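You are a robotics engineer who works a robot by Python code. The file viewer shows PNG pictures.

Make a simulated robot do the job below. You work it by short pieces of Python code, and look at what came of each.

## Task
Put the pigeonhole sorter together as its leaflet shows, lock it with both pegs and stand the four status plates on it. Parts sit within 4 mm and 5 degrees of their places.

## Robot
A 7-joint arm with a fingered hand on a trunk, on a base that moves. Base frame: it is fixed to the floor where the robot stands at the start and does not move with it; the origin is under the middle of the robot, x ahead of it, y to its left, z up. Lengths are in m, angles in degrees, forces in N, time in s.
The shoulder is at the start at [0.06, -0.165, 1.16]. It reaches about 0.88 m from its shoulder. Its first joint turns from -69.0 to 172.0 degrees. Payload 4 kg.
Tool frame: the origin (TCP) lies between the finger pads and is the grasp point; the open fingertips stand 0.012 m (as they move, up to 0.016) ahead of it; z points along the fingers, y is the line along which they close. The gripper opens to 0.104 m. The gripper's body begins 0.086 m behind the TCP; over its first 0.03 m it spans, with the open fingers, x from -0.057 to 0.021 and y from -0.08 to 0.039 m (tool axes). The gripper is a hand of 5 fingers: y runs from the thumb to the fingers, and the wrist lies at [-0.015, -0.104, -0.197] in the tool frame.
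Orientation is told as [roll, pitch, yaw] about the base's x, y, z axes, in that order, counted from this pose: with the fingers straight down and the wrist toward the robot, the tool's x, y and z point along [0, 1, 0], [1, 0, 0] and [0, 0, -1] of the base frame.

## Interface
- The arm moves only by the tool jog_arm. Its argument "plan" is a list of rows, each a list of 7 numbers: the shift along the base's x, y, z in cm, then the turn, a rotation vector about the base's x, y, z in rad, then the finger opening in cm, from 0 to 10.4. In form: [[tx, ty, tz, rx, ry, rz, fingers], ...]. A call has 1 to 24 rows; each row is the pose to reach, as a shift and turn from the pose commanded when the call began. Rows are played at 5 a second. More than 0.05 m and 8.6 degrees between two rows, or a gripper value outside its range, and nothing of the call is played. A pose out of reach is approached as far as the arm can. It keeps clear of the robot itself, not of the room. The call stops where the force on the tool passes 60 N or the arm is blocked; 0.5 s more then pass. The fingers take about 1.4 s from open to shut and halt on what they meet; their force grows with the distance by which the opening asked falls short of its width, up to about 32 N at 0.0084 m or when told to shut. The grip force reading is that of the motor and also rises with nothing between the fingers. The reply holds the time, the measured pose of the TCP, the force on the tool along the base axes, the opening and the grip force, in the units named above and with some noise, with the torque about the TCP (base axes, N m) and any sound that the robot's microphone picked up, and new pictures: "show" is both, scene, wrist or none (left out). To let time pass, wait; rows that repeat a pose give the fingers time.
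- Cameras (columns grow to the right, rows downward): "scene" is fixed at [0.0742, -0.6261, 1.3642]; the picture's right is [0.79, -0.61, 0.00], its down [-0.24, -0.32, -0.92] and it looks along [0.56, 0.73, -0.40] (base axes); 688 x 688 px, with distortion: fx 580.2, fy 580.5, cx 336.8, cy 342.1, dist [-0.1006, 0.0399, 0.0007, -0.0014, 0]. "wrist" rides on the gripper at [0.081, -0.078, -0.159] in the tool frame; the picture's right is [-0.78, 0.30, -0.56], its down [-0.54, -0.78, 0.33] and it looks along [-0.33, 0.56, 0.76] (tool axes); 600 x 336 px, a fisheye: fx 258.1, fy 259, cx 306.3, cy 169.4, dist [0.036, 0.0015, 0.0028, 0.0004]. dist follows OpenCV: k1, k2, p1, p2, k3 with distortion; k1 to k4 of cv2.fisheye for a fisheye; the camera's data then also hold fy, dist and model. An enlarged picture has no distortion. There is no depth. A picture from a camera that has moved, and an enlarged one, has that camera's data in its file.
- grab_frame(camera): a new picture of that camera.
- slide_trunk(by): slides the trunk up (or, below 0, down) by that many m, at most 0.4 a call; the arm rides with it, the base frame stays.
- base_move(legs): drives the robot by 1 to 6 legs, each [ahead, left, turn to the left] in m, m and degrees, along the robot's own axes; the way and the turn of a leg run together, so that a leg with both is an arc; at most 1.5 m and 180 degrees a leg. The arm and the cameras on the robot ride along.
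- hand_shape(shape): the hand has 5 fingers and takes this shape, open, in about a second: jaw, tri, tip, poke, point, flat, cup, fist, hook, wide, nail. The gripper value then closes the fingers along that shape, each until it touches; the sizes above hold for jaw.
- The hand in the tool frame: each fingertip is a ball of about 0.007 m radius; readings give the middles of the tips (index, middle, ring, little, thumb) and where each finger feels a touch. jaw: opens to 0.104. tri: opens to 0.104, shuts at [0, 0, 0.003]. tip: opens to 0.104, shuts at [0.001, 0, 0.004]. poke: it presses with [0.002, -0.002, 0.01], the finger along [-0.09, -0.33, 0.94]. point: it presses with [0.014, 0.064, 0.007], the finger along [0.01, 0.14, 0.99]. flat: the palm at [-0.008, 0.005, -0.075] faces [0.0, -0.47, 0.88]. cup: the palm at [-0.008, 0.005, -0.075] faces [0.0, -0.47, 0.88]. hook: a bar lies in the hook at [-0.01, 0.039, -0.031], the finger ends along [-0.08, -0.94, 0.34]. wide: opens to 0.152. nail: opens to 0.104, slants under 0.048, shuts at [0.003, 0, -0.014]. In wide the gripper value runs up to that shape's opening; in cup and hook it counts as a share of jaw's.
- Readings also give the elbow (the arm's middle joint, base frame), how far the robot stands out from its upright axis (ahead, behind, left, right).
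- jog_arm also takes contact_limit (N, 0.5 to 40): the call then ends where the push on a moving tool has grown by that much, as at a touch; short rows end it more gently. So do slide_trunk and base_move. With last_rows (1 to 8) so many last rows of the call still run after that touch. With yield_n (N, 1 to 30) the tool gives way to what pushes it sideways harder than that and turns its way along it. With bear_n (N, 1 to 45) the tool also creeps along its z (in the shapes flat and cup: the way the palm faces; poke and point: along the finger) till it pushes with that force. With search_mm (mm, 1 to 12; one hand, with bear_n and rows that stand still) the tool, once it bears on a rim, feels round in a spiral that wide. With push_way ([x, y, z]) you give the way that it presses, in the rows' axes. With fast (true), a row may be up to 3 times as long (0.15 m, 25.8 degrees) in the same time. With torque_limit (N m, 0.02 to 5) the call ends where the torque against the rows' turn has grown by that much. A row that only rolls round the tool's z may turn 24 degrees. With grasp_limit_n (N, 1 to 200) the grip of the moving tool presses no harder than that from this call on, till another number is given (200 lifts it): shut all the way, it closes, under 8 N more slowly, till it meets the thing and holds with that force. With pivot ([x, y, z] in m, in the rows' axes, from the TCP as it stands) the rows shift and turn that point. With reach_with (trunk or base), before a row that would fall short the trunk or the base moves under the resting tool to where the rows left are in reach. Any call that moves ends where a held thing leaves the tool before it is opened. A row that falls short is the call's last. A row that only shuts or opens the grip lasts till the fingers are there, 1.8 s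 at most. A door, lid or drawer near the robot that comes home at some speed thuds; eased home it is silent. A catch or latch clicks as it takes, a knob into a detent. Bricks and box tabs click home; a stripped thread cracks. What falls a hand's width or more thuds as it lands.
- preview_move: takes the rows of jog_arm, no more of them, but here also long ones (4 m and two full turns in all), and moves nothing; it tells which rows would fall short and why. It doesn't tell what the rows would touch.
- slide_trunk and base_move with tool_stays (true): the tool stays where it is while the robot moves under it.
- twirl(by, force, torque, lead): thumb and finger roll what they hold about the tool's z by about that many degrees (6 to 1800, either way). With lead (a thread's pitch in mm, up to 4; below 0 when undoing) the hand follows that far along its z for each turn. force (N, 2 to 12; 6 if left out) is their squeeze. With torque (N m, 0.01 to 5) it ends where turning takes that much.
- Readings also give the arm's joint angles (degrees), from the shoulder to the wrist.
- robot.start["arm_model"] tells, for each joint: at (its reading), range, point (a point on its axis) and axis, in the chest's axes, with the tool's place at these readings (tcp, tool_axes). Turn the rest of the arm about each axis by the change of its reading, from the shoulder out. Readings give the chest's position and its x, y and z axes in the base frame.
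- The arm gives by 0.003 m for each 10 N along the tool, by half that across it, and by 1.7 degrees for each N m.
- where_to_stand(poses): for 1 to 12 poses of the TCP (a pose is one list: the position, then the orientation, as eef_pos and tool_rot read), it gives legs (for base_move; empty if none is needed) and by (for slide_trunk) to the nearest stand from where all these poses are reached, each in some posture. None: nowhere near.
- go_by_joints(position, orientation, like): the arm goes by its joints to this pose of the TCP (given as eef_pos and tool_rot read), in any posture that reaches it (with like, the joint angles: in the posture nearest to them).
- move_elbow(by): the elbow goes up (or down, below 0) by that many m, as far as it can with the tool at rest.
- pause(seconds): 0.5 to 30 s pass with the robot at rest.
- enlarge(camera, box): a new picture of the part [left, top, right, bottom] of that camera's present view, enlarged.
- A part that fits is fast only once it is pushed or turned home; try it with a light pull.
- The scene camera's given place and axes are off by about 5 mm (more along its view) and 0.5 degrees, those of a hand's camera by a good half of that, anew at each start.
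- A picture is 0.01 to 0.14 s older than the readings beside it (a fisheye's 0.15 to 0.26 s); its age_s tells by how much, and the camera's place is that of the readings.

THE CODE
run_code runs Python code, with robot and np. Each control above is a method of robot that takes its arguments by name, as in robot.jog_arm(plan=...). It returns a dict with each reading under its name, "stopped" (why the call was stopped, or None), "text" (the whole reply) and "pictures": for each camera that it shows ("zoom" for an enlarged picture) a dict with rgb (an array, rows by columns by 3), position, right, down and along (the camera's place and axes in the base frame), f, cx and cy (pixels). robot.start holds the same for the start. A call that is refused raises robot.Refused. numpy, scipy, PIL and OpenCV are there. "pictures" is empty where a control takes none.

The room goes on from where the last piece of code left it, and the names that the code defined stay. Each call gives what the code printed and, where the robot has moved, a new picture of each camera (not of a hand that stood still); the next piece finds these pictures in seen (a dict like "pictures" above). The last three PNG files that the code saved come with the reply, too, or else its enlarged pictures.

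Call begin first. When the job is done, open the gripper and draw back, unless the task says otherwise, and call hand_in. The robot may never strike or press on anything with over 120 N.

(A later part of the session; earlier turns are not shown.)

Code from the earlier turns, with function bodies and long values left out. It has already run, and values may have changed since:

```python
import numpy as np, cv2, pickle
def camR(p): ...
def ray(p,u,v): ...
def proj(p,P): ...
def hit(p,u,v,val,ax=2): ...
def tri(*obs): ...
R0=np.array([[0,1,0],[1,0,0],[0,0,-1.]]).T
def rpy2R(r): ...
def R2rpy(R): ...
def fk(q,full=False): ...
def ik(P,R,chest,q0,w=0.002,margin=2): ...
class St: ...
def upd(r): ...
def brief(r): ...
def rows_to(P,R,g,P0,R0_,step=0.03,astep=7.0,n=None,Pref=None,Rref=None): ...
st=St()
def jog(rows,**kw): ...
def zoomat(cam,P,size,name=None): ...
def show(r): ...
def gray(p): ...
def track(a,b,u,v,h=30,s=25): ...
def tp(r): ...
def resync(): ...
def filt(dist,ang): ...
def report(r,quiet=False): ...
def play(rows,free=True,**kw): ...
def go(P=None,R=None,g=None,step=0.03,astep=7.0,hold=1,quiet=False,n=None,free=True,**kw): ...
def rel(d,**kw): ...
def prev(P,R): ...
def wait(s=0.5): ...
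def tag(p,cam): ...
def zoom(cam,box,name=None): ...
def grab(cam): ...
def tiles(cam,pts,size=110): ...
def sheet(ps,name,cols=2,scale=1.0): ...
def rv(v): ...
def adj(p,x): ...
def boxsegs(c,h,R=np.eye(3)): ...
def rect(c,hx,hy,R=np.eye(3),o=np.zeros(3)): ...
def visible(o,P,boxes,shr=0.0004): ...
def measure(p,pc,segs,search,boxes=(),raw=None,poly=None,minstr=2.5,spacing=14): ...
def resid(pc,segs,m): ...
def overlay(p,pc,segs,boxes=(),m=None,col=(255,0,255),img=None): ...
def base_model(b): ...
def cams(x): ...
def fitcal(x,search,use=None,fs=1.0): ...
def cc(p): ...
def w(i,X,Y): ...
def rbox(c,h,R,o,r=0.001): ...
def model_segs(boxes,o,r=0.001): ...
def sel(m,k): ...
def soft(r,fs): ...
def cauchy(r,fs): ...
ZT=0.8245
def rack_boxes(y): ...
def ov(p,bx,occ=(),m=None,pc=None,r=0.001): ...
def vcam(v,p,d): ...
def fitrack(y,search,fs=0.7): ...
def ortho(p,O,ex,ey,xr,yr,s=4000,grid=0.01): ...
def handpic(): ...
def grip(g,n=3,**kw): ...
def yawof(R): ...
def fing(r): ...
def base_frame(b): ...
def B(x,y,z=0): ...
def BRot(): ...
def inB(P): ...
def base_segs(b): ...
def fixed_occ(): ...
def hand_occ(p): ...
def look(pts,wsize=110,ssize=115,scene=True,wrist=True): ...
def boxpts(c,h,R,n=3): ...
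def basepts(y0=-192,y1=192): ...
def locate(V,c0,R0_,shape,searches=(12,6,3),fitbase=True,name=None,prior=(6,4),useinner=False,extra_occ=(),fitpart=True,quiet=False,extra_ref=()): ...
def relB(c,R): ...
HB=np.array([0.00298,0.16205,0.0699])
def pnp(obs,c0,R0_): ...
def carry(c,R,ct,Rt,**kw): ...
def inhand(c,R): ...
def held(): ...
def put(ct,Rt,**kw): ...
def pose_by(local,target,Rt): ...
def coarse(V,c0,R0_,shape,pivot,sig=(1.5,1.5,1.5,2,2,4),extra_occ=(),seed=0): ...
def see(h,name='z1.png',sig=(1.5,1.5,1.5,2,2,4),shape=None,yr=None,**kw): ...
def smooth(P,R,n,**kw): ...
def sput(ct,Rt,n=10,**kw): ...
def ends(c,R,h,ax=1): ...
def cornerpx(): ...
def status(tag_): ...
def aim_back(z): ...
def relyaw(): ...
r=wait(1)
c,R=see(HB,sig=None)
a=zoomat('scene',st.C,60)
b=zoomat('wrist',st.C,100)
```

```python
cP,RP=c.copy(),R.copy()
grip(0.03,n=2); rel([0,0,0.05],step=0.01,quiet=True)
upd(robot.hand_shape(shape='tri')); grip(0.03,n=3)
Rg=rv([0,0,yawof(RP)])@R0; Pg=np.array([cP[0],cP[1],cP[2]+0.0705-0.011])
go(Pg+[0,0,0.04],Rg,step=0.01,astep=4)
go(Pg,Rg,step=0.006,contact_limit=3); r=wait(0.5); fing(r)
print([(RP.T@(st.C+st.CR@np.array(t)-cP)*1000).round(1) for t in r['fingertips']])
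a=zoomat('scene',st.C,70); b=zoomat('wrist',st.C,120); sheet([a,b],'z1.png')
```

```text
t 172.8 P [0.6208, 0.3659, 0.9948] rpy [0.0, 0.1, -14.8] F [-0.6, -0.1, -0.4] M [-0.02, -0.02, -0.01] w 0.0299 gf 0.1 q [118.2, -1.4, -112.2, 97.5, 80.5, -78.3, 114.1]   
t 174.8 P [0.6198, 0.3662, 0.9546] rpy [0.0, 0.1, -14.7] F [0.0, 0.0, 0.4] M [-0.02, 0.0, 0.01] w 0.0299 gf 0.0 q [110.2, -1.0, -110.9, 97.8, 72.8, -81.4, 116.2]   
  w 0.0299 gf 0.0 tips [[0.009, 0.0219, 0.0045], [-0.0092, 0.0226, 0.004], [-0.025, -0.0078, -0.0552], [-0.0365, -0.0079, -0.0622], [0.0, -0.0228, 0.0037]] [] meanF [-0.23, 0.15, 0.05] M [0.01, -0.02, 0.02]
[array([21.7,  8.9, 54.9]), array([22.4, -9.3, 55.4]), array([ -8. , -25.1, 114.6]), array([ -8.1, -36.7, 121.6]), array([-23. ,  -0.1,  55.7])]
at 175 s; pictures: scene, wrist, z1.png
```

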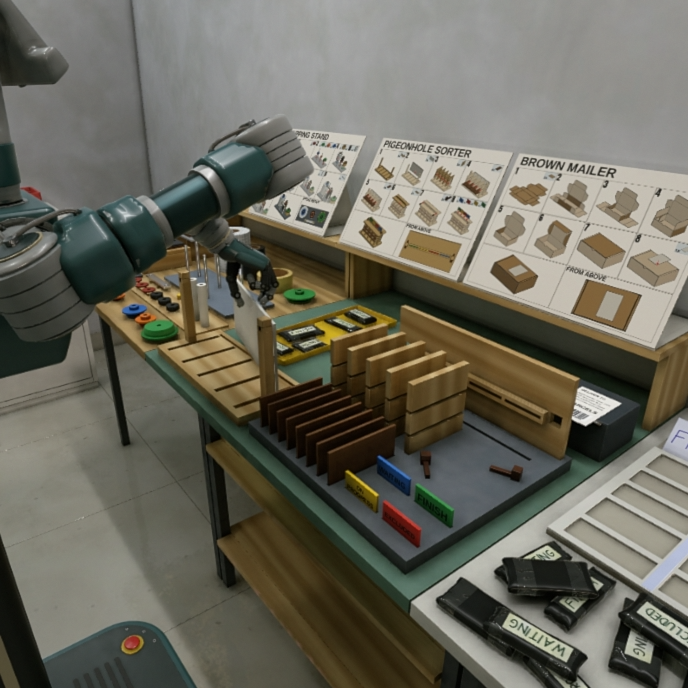

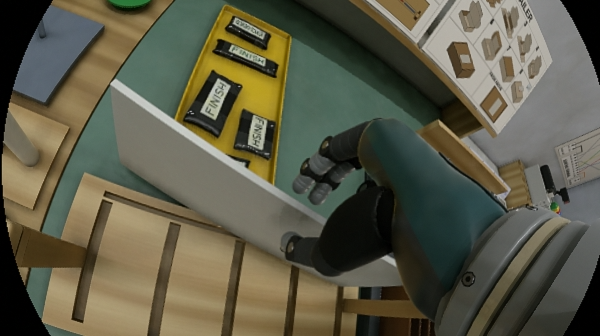

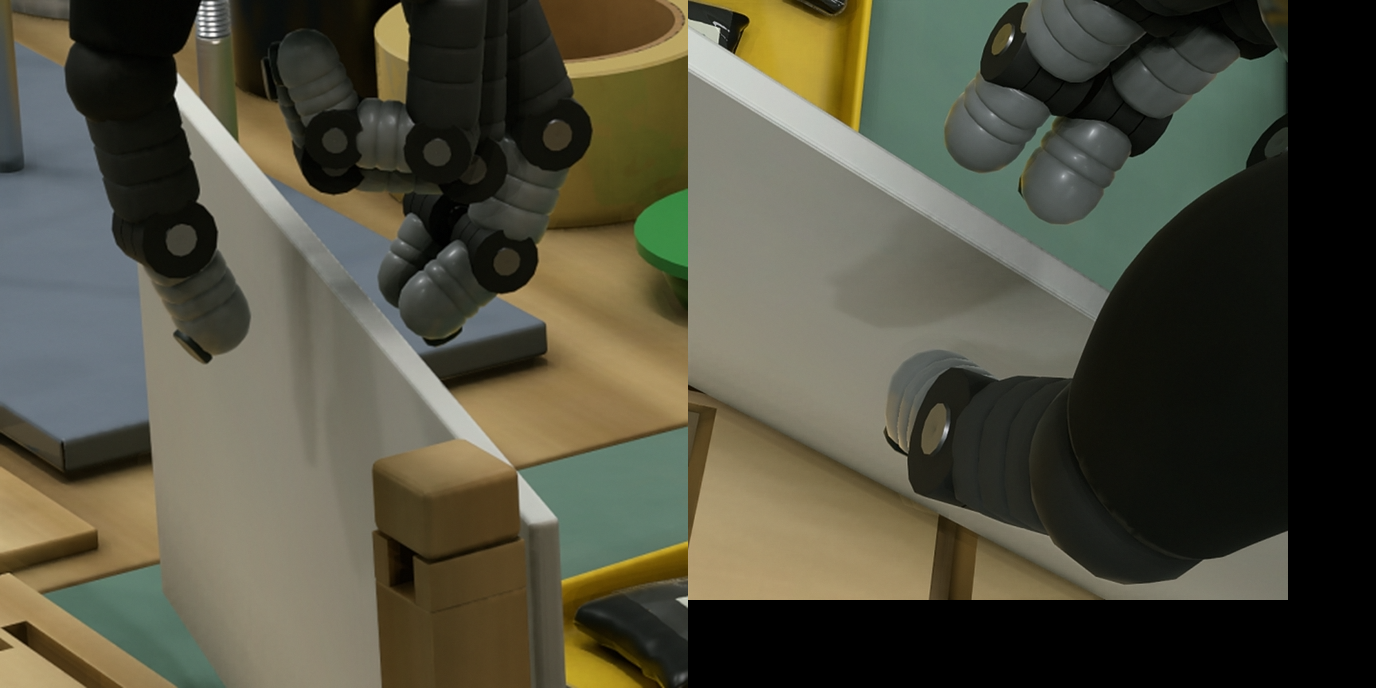

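```python
r=grip(0.012,n=2); r=grip(0.0,n=3,grasp_limit_n=14); r=wait(0.5); fing(r); print([l for l in r['text'].split('\n') if l.startswith('touch')])
inhand(cP,RP)
smooth(st.C+[0,0,0.003],st.CR,4,free=False)
for i in range(6):
    r=wait(0.5); print(r['t'],round(relyaw(),2),r['fingertips'][0],r['fingertips'][1],r['fingertips'][4],r['grip_force'],r['mean force'])
c,R=see(HB,sig=(1,1,1,1,2,2)); print(ends(c,R,HB))
```

```text
w 0.0043 gf 15.0 tips [[0.0091, 0.0093, 0.0034], [-0.0079, 0.0075, 0.0039], [-0.0248, -0.0053, -0.0648], [-0.0368, -0.0063, -0.0701], [0.0008, -0.0069, 0.002]] [] meanF [0.26, 0.25, 0.19] M [-0.01, 0.01, 0.02]
['touch: [[0.0083, 0.0046, 0.0026], [-0.0082, 0.003, 0.0038], -, -, [0.0013, -0.0015, 0.0033]]']
180.8 -8.85 [0.0091, 0.0093, 0.0034] [-0.0079, 0.0075, 0.0039] [0.0008, -0.0069, 0.002] 14.2 [-0.06, 0.27, -0.22]
181.3 -8.7 [0.0076, 0.0097, 0.0029] [-0.0079, 0.0075, 0.0039] [0.0008, -0.0069, 0.002] 14.1 [0.21, -0.36, -0.85]
181.8 -9.25 [0.0076, 0.0097, 0.0029] [-0.0079, 0.0075, 0.0039] [0.0008, -0.0069, 0.002] 14.4 [-0.35, -0.09, -0.18]
182.3 -9.15 [0.0076, 0.0097, 0.0029] [-0.0079, 0.0075, 0.0039] [0.0008, -0.0069, 0.002] 13.5 [-0.31, -0.52, -0.23]
182.8 -9.15 [0.0076, 0.0097, 0.0029] [-0.0079, 0.0075, 0.0039] [0.0008, -0.0069, 0.002] 13.8 [0.07, 0.3, -0.31]
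183.3 -7.9 [0.0076, 0.0097, 0.0029] [-0.0079, 0.0075, 0.0039] [-0.0006, -0.0064, 0.0034] 13.4 [-0.24, -0.01, 0.07]
  coarse (array([65.46, -1.14, 73.63]), array([ -0.16,   1.09, -18.14])) 0.67
  fit [('wrist', 214, 0.15, 535, 0.18), ('scene', 81, 1.15, 499, 0.19)] sd [0.18 0.18 0.23 0.1  0.1  0.05] cams [ 1.61 -0.31  0.79 -0.07  0.04  0.05 -0.27 -0.03  0.19  0.   -0.01 -0.01]
  part (array([64.08, -0.73, 73.4 ]), array([ -0.41,   2.14, -19.58]))
(array([115.68, 151.9 ,   0.79]), array([   7.13, -153.45,    5.1 ]))
at 183 s; pictures: scene, wrist, z1.png
```

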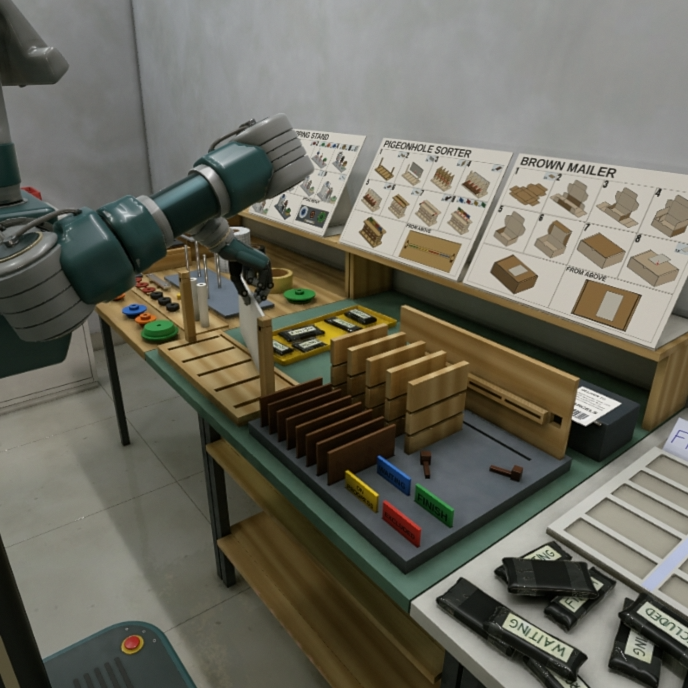

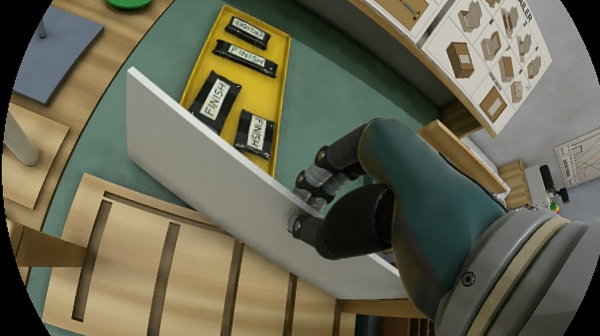

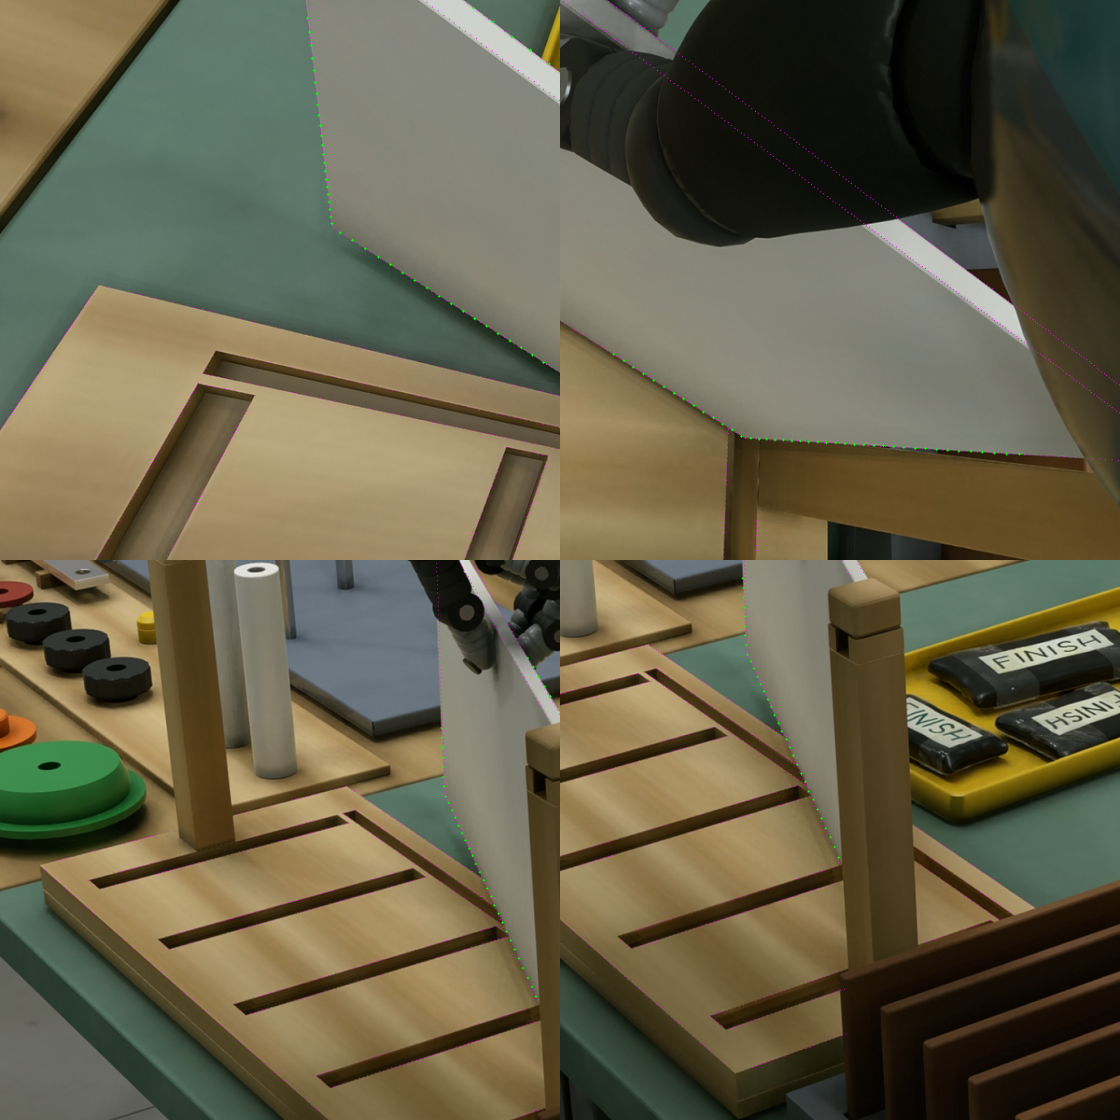

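```python
smooth(st.C+[0,0,0.006],st.CR,5,free=False)
for i in range(3):
    r=wait(0.7); print(r['t'],round(relyaw(),2),r['fingertips'][0],r['fingertips'][1],r['fingertips'][4],r['grip_force'],r['mean force'])
smooth(st.C,rv([0,0,15])@st.CR,22)
for i in range(4):
    r=wait(0.7); print(r['t'],round(relyaw(),2),r['fingertips'][0],r['fingertips'][1],r['fingertips'][4],r['grip_force'],r['mean force'])
c,R=see(HB,sig=(1,1,1,1,2,2)); print(ends(c,R,HB))
```

```text
185.2 -7.45 [0.0076, 0.0097, 0.0029] [-0.0079, 0.0075, 0.0039] [-0.0006, -0.0064, 0.0034] 14.4 [0.02, 0.2, -1.89]
185.9 -7.45 [0.0076, 0.0097, 0.0029] [-0.0079, 0.0075, 0.0039] [-0.0006, -0.0064, 0.0034] 14.1 [-0.03, -0.17, -1.67]
186.6 -7.5 [0.0076, 0.0097, 0.0029] [-0.0079, 0.0075, 0.0039] [-0.0006, -0.0064, 0.0034] 13.9 [0.15, 0.24, -1.99]
191.8 -7.5 [0.0079, 0.0095, 0.0031] [-0.0079, 0.0075, 0.0039] [0.0012, -0.0082, 0.0018] 14.4 [0.21, 0.0, -1.97]
192.5 -7.4 [0.0079, 0.0095, 0.0031] [-0.0079, 0.0075, 0.0039] [0.0012, -0.0082, 0.0018] 14.1 [0.13, -0.41, -1.74]
193.2 -7.4 [0.0079, 0.0095, 0.0031] [-0.0079, 0.0075, 0.0039] [0.0012, -0.0082, 0.0018] 13.8 [-0.1, -0.33, -1.79]
193.9 -7.1 [0.0079, 0.0095, 0.0031] [-0.0079, 0.0075, 0.0039] [-0.0006, -0.008, 0.0038] 13.7 [0.13, -0.14, -1.91]
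  coarse (array([64.6 , -0.88, 79.18]), array([-0.34,  0.96, -4.51])) 0.74
  fit [('wrist', 240, 0.08, 537, 0.14), ('scene', 171, 0.23, 466, 0.19)] sd [0.1  0.12 0.12 0.04 0.05 0.02] cams [ 0.8  -0.41  0.17 -0.   -0.01 -0.06 -0.27  0.05  0.17 -0.   -0.01 -0.01]
  part (array([64.85, -1.74, 80.5 ]), array([-0.72,  1.55, -4.54]))
(array([ 75.71, 158.97,   7.82]), array([  50.11, -164.08,   12.25]))
at 194 s; pictures: scene, wrist, z1.png
```

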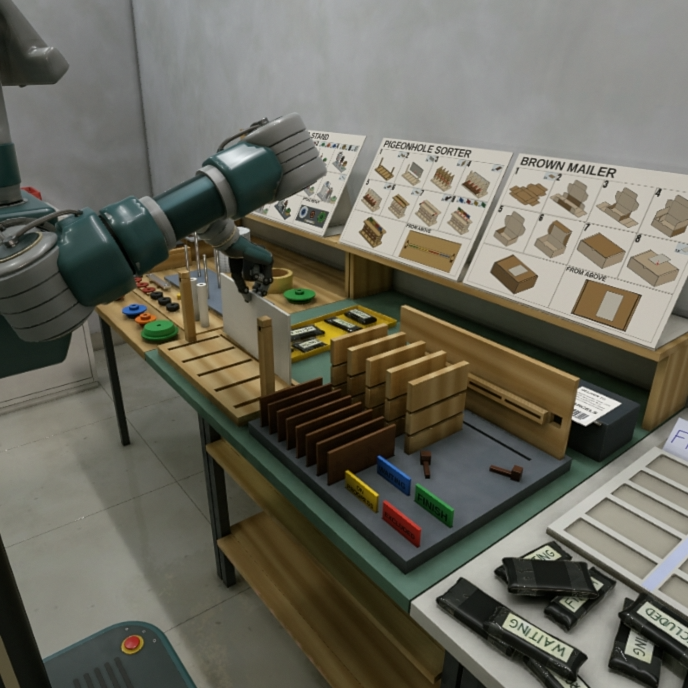

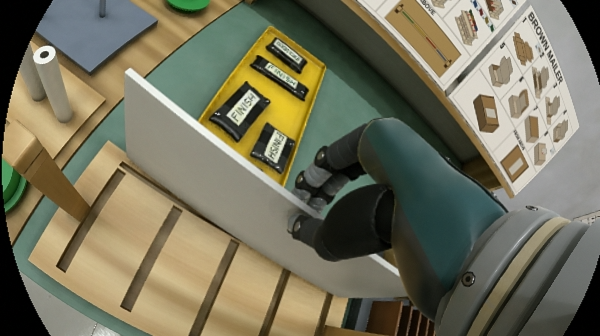

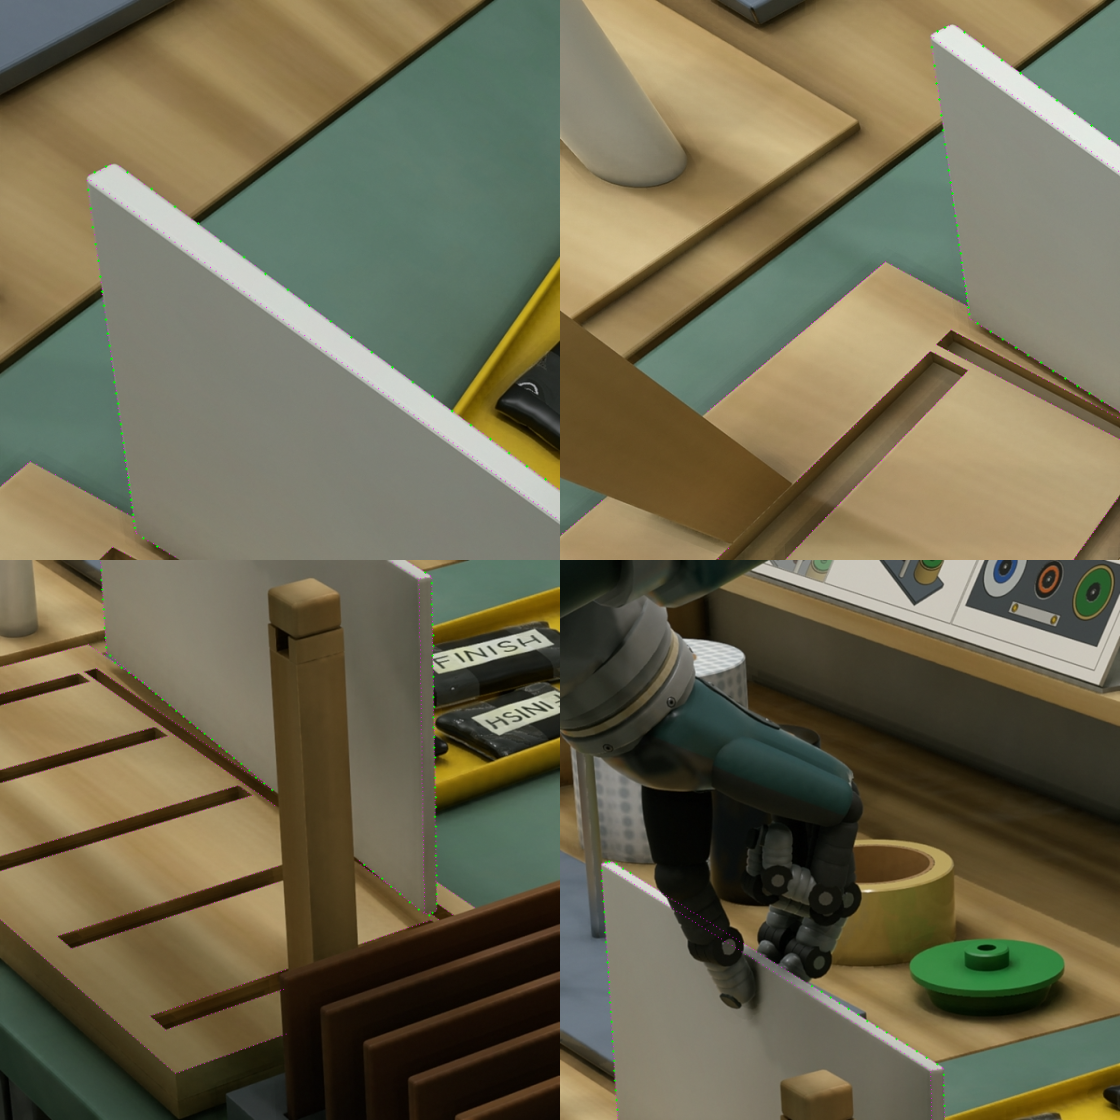

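```python
HB[2]=0.0708
def aim_back(y,z,tilt,n=10,**kw):
    Rt=BRot()@rv([tilt,0,0]); r=sput(pose_by(HB*[0,1,-1],B(65.28,y,z),Rt),Rt,n=n,**kw); return wait(1)
aim_back(160,4,-1.0,n=14); c,R=see(HB,sig=(1,1,1,.7,1,1)); print(ends(c,R,HB))
aim_back(160,2,-1.0,n=8); c,R=see(HB,sig=(1,1,1,.7,1,1)); print(ends(c,R,HB))
```

```text
coarse (array([65.86,  2.12, 77.29]), array([ 0.45, -0.79,  0.09])) 0.73
  fit [('wrist', 223, 0.12, 580, 0.15), ('scene', 185, 0.14, 437, 0.16)] sd [0.09 0.11 0.11 0.04 0.05 0.02] cams [ 0.12  1.35  0.52  0.01  0.11  0.05 -0.06  0.04  0.24 -0.    0.01 -0.02]
  part (array([64.89,  0.47, 77.69]), array([-0.77,  0.16,  0.33]))
(array([ 63.77, 161.55,   4.71]), array([  65.63, -162.52,    9.08]))
  coarse (array([65.89, -0.46, 76.56]), array([-0.96, -0.46, -0.26])) 0.74
  fit [('wrist', 220, 0.09, 615, 0.12), ('scene', 181, 0.13, 434, 0.18)] sd [0.09 0.11 0.11 0.04 0.05 0.02] cams [ 0.08  0.53  0.85 -0.11  0.1  -0.06  0.12 -0.2  -0.05  0.01  0.01 -0.01]
  part (array([65.83, -0.95, 75.03]), array([-0.95, -0.2 , -0.24]))
(array([ 66.77, 159.89,   1.55]), array([  65.37, -164.16,    6.94]))
at 201 s; pictures: scene, wrist, z1.png
```

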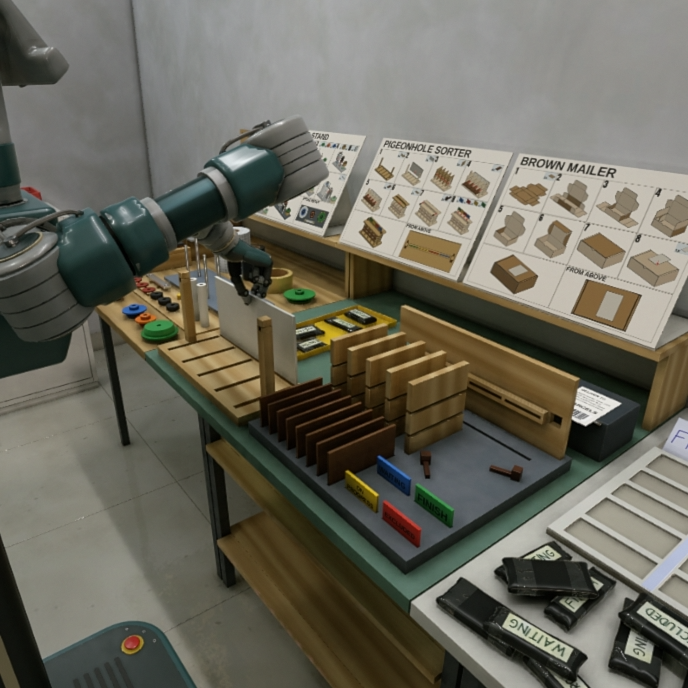

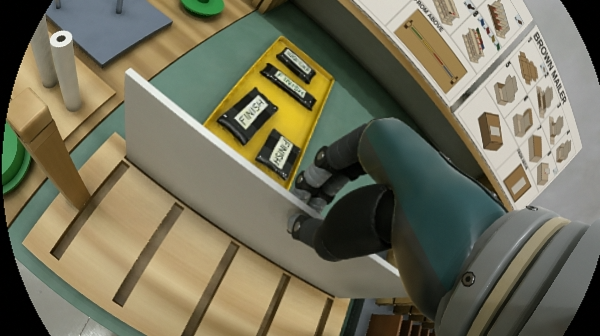

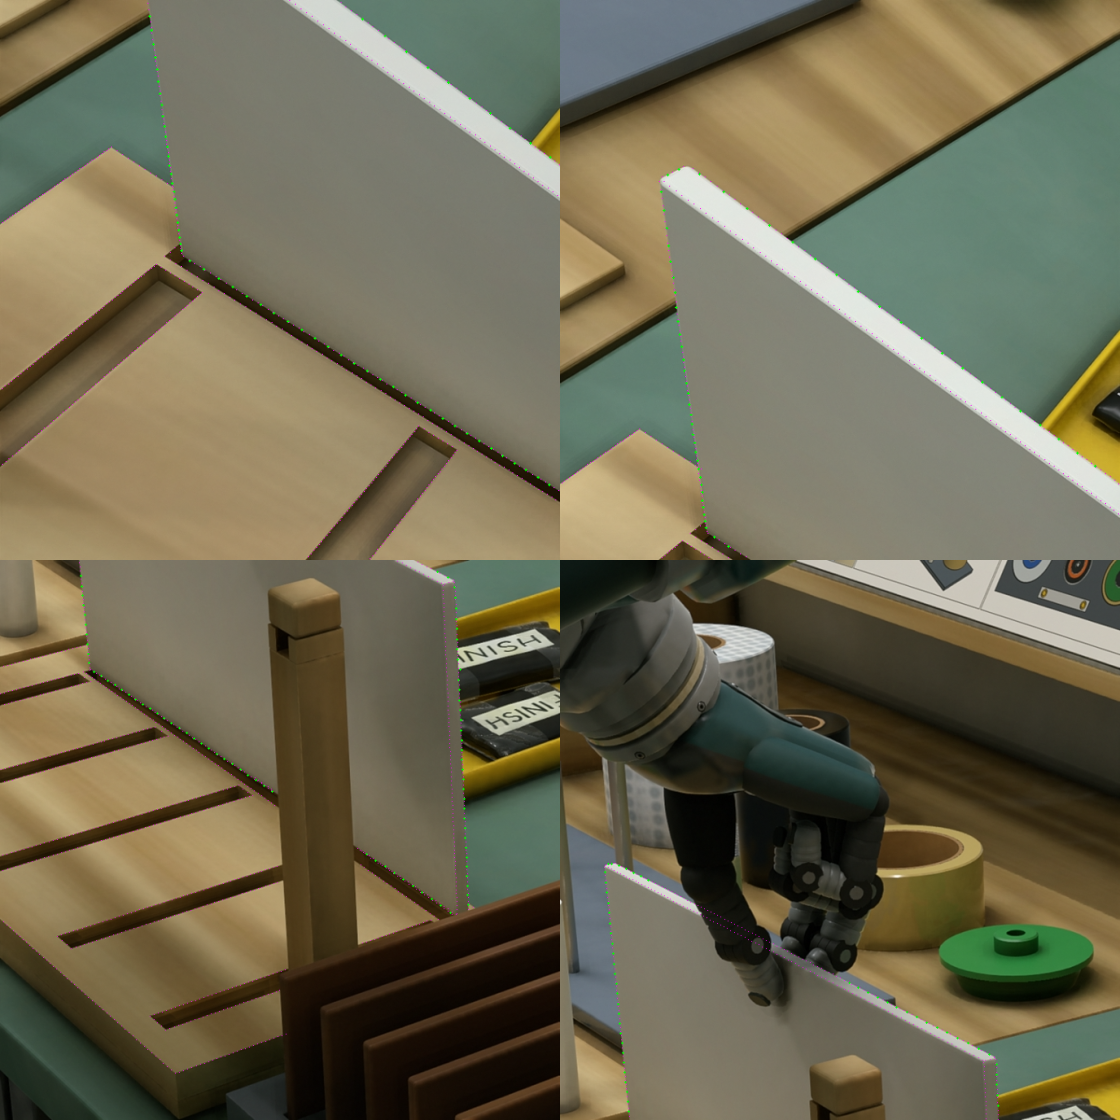

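```python
def relb(d,n=4,**kw):
    r=smooth(st.C+BRot()@np.array(d)/1000,st.CR,n,free=False,**kw); return wait(0.7)
relb([-1.3,0,-0.5]); r=relb([0,0,-3.5],n=6); fing(r)
c,R=see(HB,sig=None); print(ends(c,R,HB))
```

```text
w 0.0042 gf 14.0 tips [[0.0079, 0.0095, 0.0031], [-0.0083, 0.0067, 0.0051], [-0.0248, -0.0053, -0.0648], [-0.0368, -0.0063, -0.0701], [0.0007, -0.0081, 0.0028]] [] meanF [0.08, 0.23, -1.91] M [-0.03, 0.01, -0.02]
  fit [('wrist', 217, 0.24, 620, 0.09), ('scene', 163, 0.2, 387, 0.18)] sd [0.1  0.13 0.14 0.04 0.06 0.03] cams [ 0.75  0.12  0.44 -0.11  0.06 -0.01  0.16 -0.09 -0.1   0.    0.01 -0.  ]
  part (array([64.54, -1.01, 71.17]), array([-1.  , -0.12, -0.22]))
(array([ 65.3 , 159.78,  -2.46]), array([  64.06, -164.27,    3.21]))
at 204 s; pictures: scene, wrist, z1.png
```

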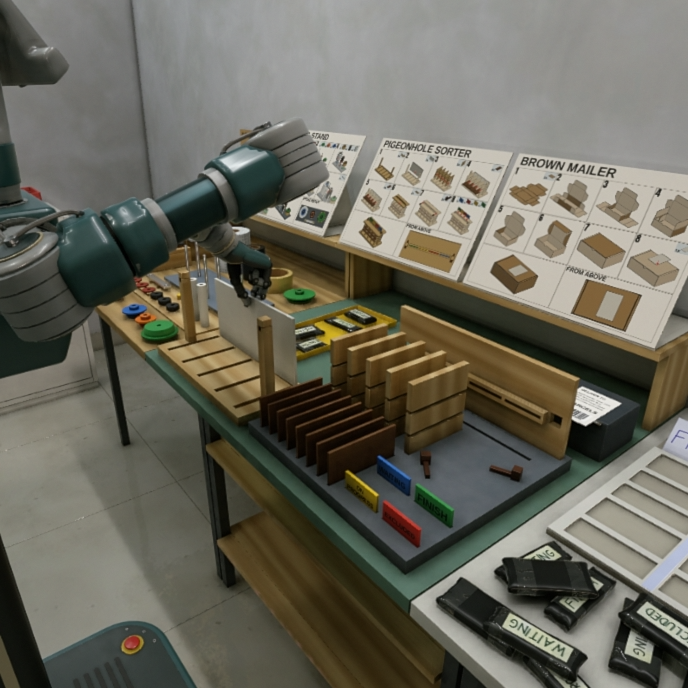

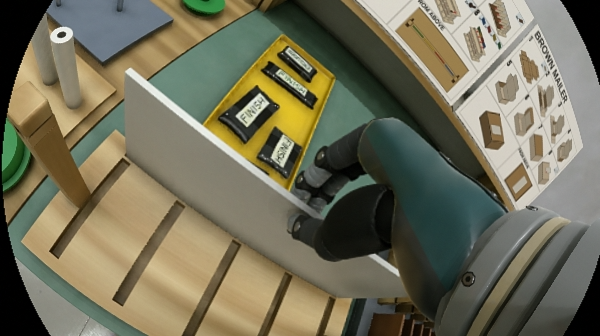

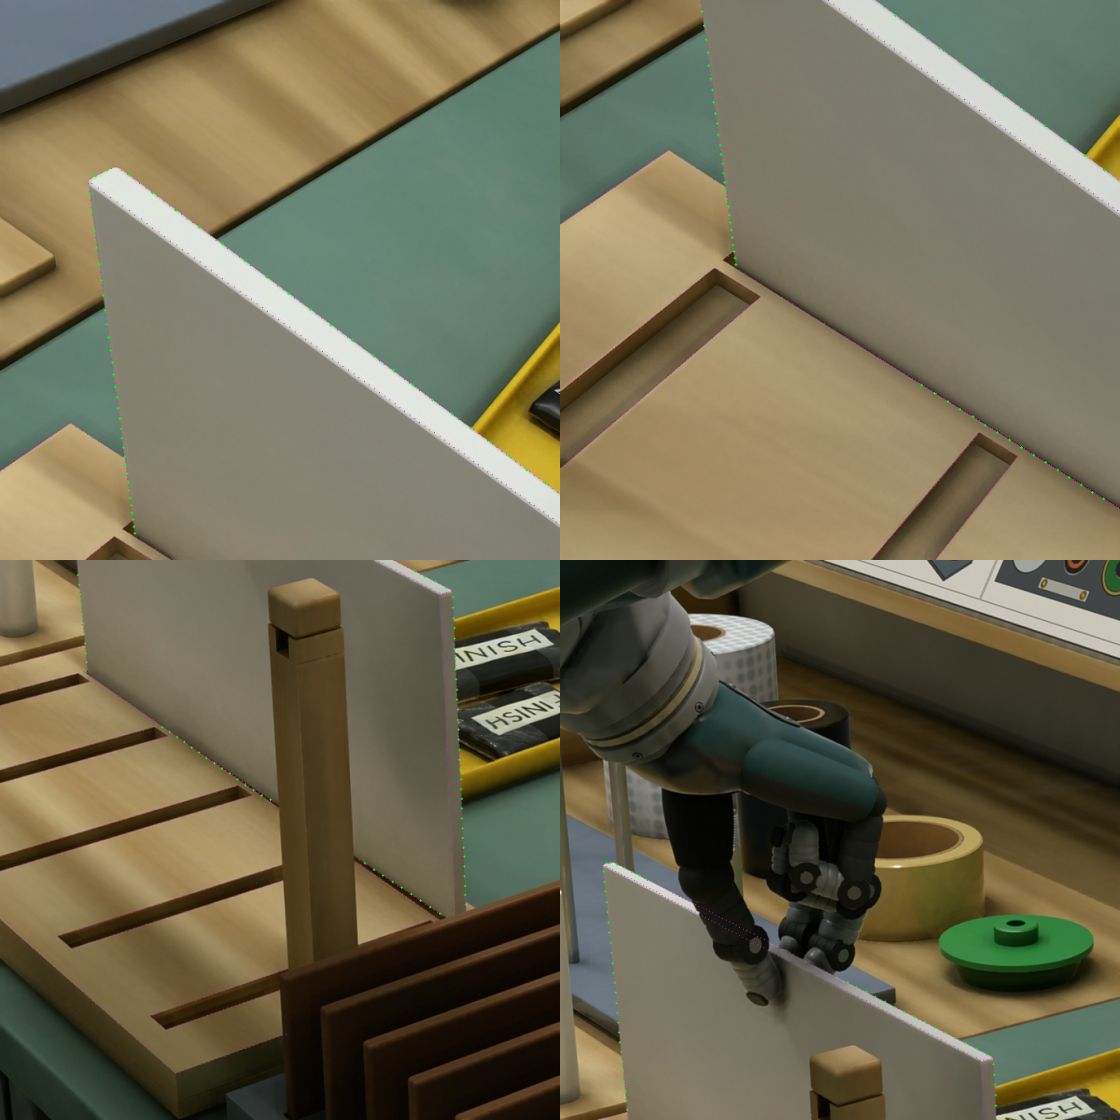

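```python
r=relb([0.7,2.6,-1.0],n=5); fing(r)
r=relb([0,0,-5],n=8); fing(r)
c,R=see(HB,sig=None); print(ends(c,R,HB))
```

```text
w 0.0042 gf 14.3 tips [[0.0079, 0.0095, 0.0031], [-0.0083, 0.0067, 0.0051], [-0.0248, -0.0053, -0.0648], [-0.0368, -0.0063, -0.0701], [0.0007, -0.0081, 0.0028]] [] meanF [-0.29, 0.24, -1.65] M [-0.03, -0.02, -0.02]
  w 0.0042 gf 13.8 tips [[0.0079, 0.0095, 0.0031], [-0.0083, 0.0067, 0.0051], [-0.0248, -0.0053, -0.0648], [-0.0368, -0.0063, -0.0701], [0.0007, -0.0081, 0.0028]] [] meanF [0.07, -0.24, -1.75] M [0.02, -0.01, 0.0]
  fit [('wrist', 148, 0.15, 622, 0.11), ('scene', 127, 0.11, 390, 0.16)] sd [0.11 0.15 0.18 0.05 0.07 0.03] cams [ 0.51 -0.37  1.13  0.02  0.02 -0.04 -0.01 -0.02  0.03 -0.    0.   -0.  ]
  part (array([64.64,  1.72, 65.28]), array([-1.14, -0.32, -0.08]))
(array([ 65.27, 162.32,  -8.74]), array([  64.81, -161.71,   -2.27]))
at 209 s; pictures: scene, wrist, z1.png
```

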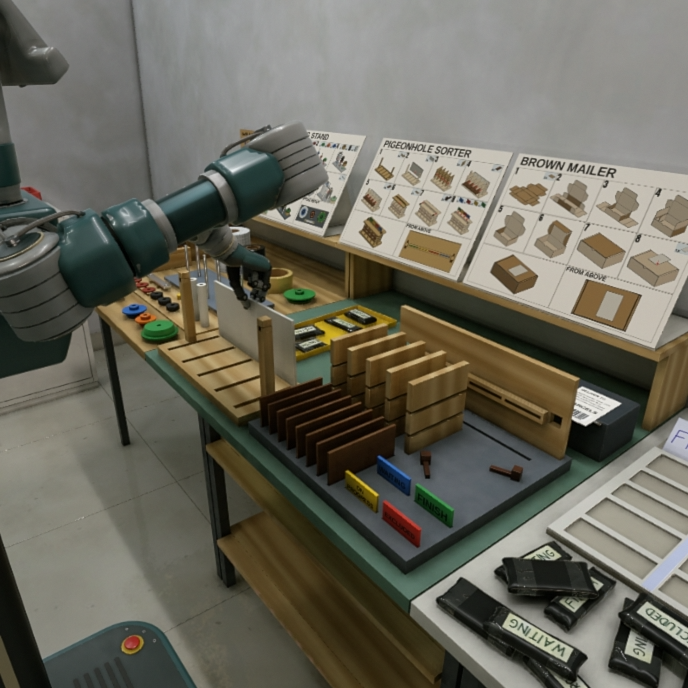

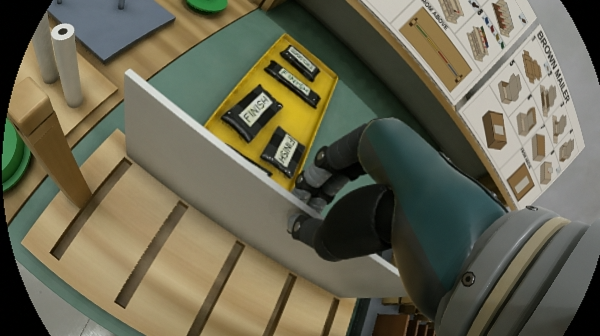

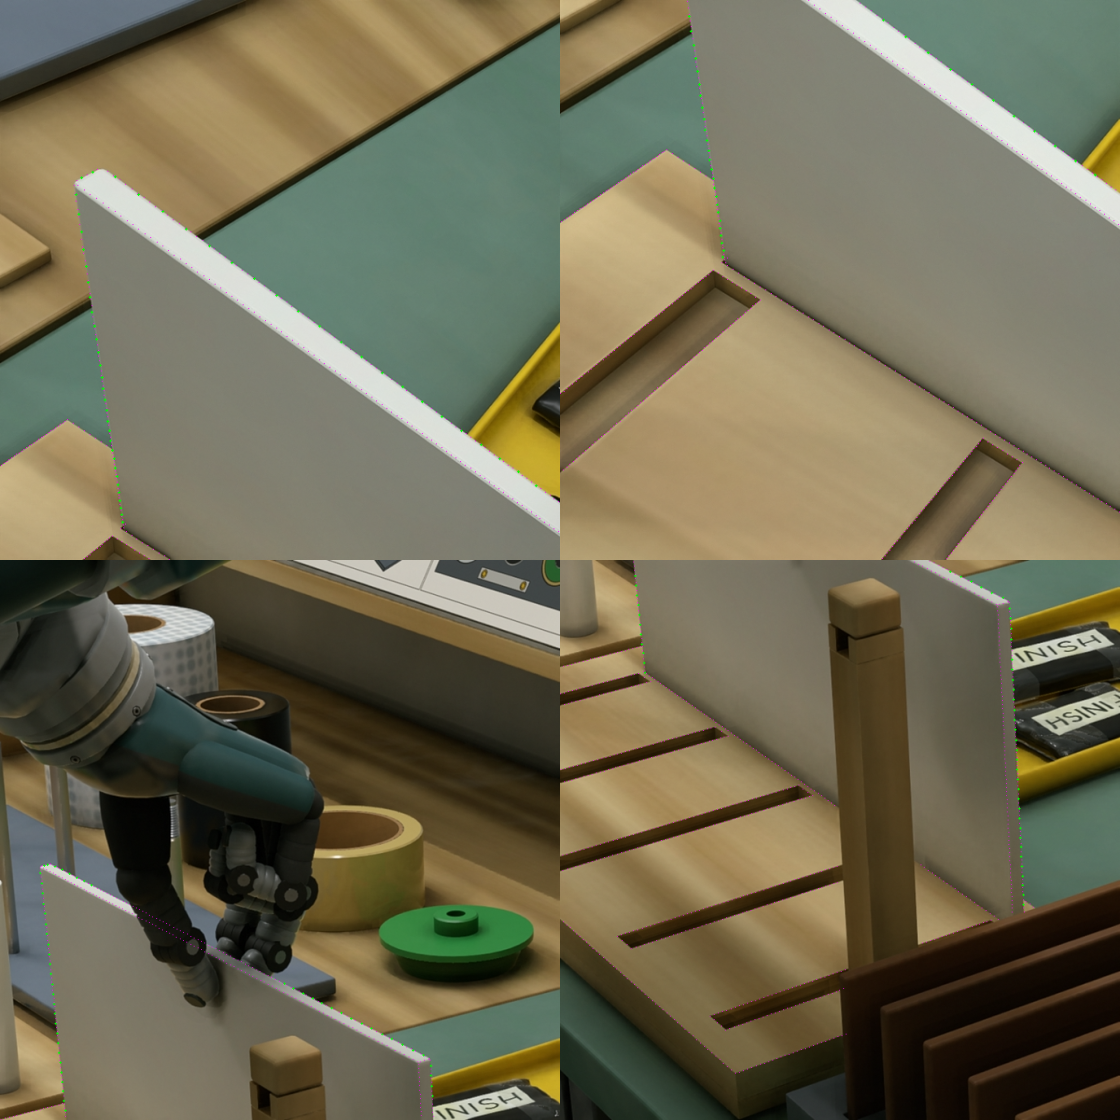

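```python
Rt=BRot(); sput(B(65.28,0,70.8-9),Rt,n=8,free=False); fing(wait(0.7))
for i in range(8):
    r=relb([0,0,-1.2],n=2); print(r['mean force'])
    if r['mean force'][2]>2: break
c,R=see(HB,sig=None); print(ends(c,R,HB))
```

```text
w 0.0042 gf 13.8 tips [[0.0079, 0.0095, 0.0031], [-0.0083, 0.0067, 0.0051], [-0.0248, -0.0053, -0.0648], [-0.0368, -0.0063, -0.0701], [0.0007, -0.0081, 0.0028]] [] meanF [-0.42, -0.25, -1.9] M [-0.02, 0.01, 0.02]
[0.15, -0.02, -2.02]
[-0.02, 0.15, -1.93]
[-0.14, -0.43, -1.98]
[0.11, 0.0, -0.47]
[-0.23, 0.2, 2.74]
  fit [('wrist', 101, 0.17, 603, 0.14), ('scene', 81, 0.12, 387, 0.15)] sd [0.11 0.18 0.23 0.07 0.08 0.03] cams [ 0.5   0.95  1.06  0.01  0.01 -0.08 -0.1  -0.04 -0.04 -0.   -0.   -0.01]
  part (array([65.01, -0.01, 54.06]), array([ 0.01,  0.05, -0.03]))
(array([ 65.05, 162.05, -16.71]), array([  64.85, -162.05,  -16.77]))
at 218 s; pictures: scene, wrist, z1.png
```

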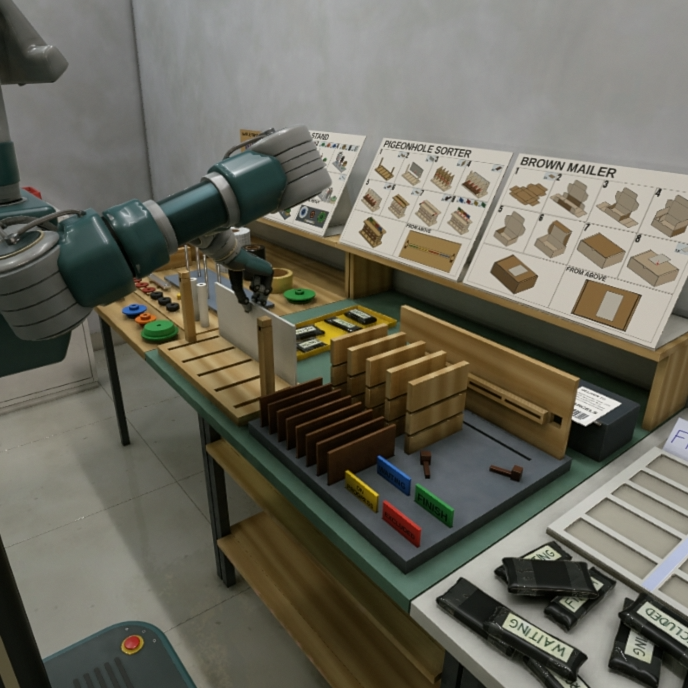

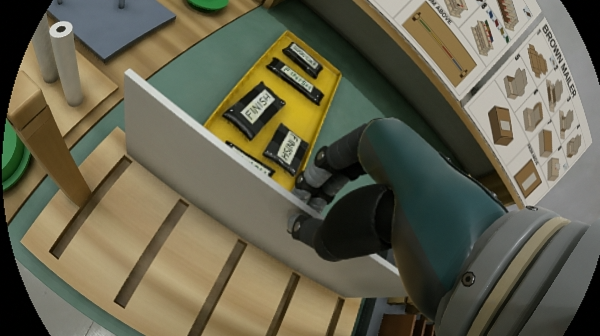

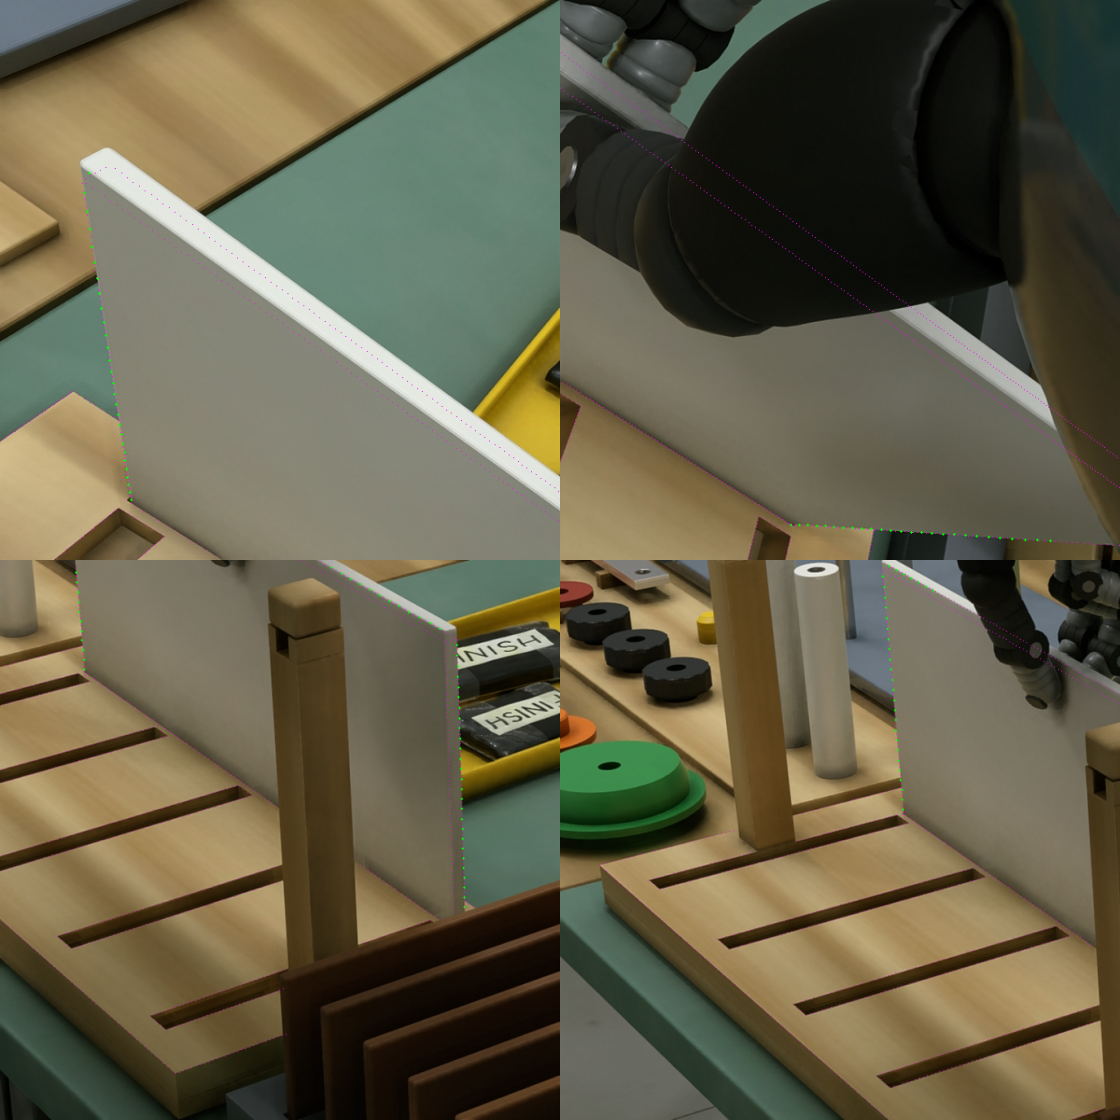

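```python
relb([0,0,0.8],n=2); grip(0.010,n=2); grip(0.026,n=2); rel([0,0,0.06],step=0.015,quiet=True); wait()
def check(cB,h,name='z1.png',R=None,shape=None,**kw):
    c=B(*cB); R=BRot() if R is None else R; yb=cB[1]
    V=look(np.r_[boxpts(c,h,R),basepts(max(-192,yb-max(130,h[1]*1200)),min(192,yb+max(130,h[1]*1200)))])
    c,R=locate(V,c,R,shape or [((0,0,0),h)],searches=(12,6,3),name=name,**kw); print('  placed',relB(c,R),'top',round(inB(c)[2]+h[2]*1000,2)); return c,R
c,R=check((65.2,0,57.5),HB)
```

```text
fit [('wrist', 97, 0.14, 483, 0.08), ('scene', 99, 0.14, 387, 0.16)] sd [0.11 0.13 0.17 0.06 0.09 0.03] cams [ 0.72 -0.06  0.56  0.01  0.02  0.06  0.04 -0.03  0.01 -0.    0.01 -0.  ]
  placed (array([64.93, -0.34, 58.82]), array([-0.  , -0.03, -0.01])) top 129.62
at 223 s; pictures: scene, wrist, z1.png
```

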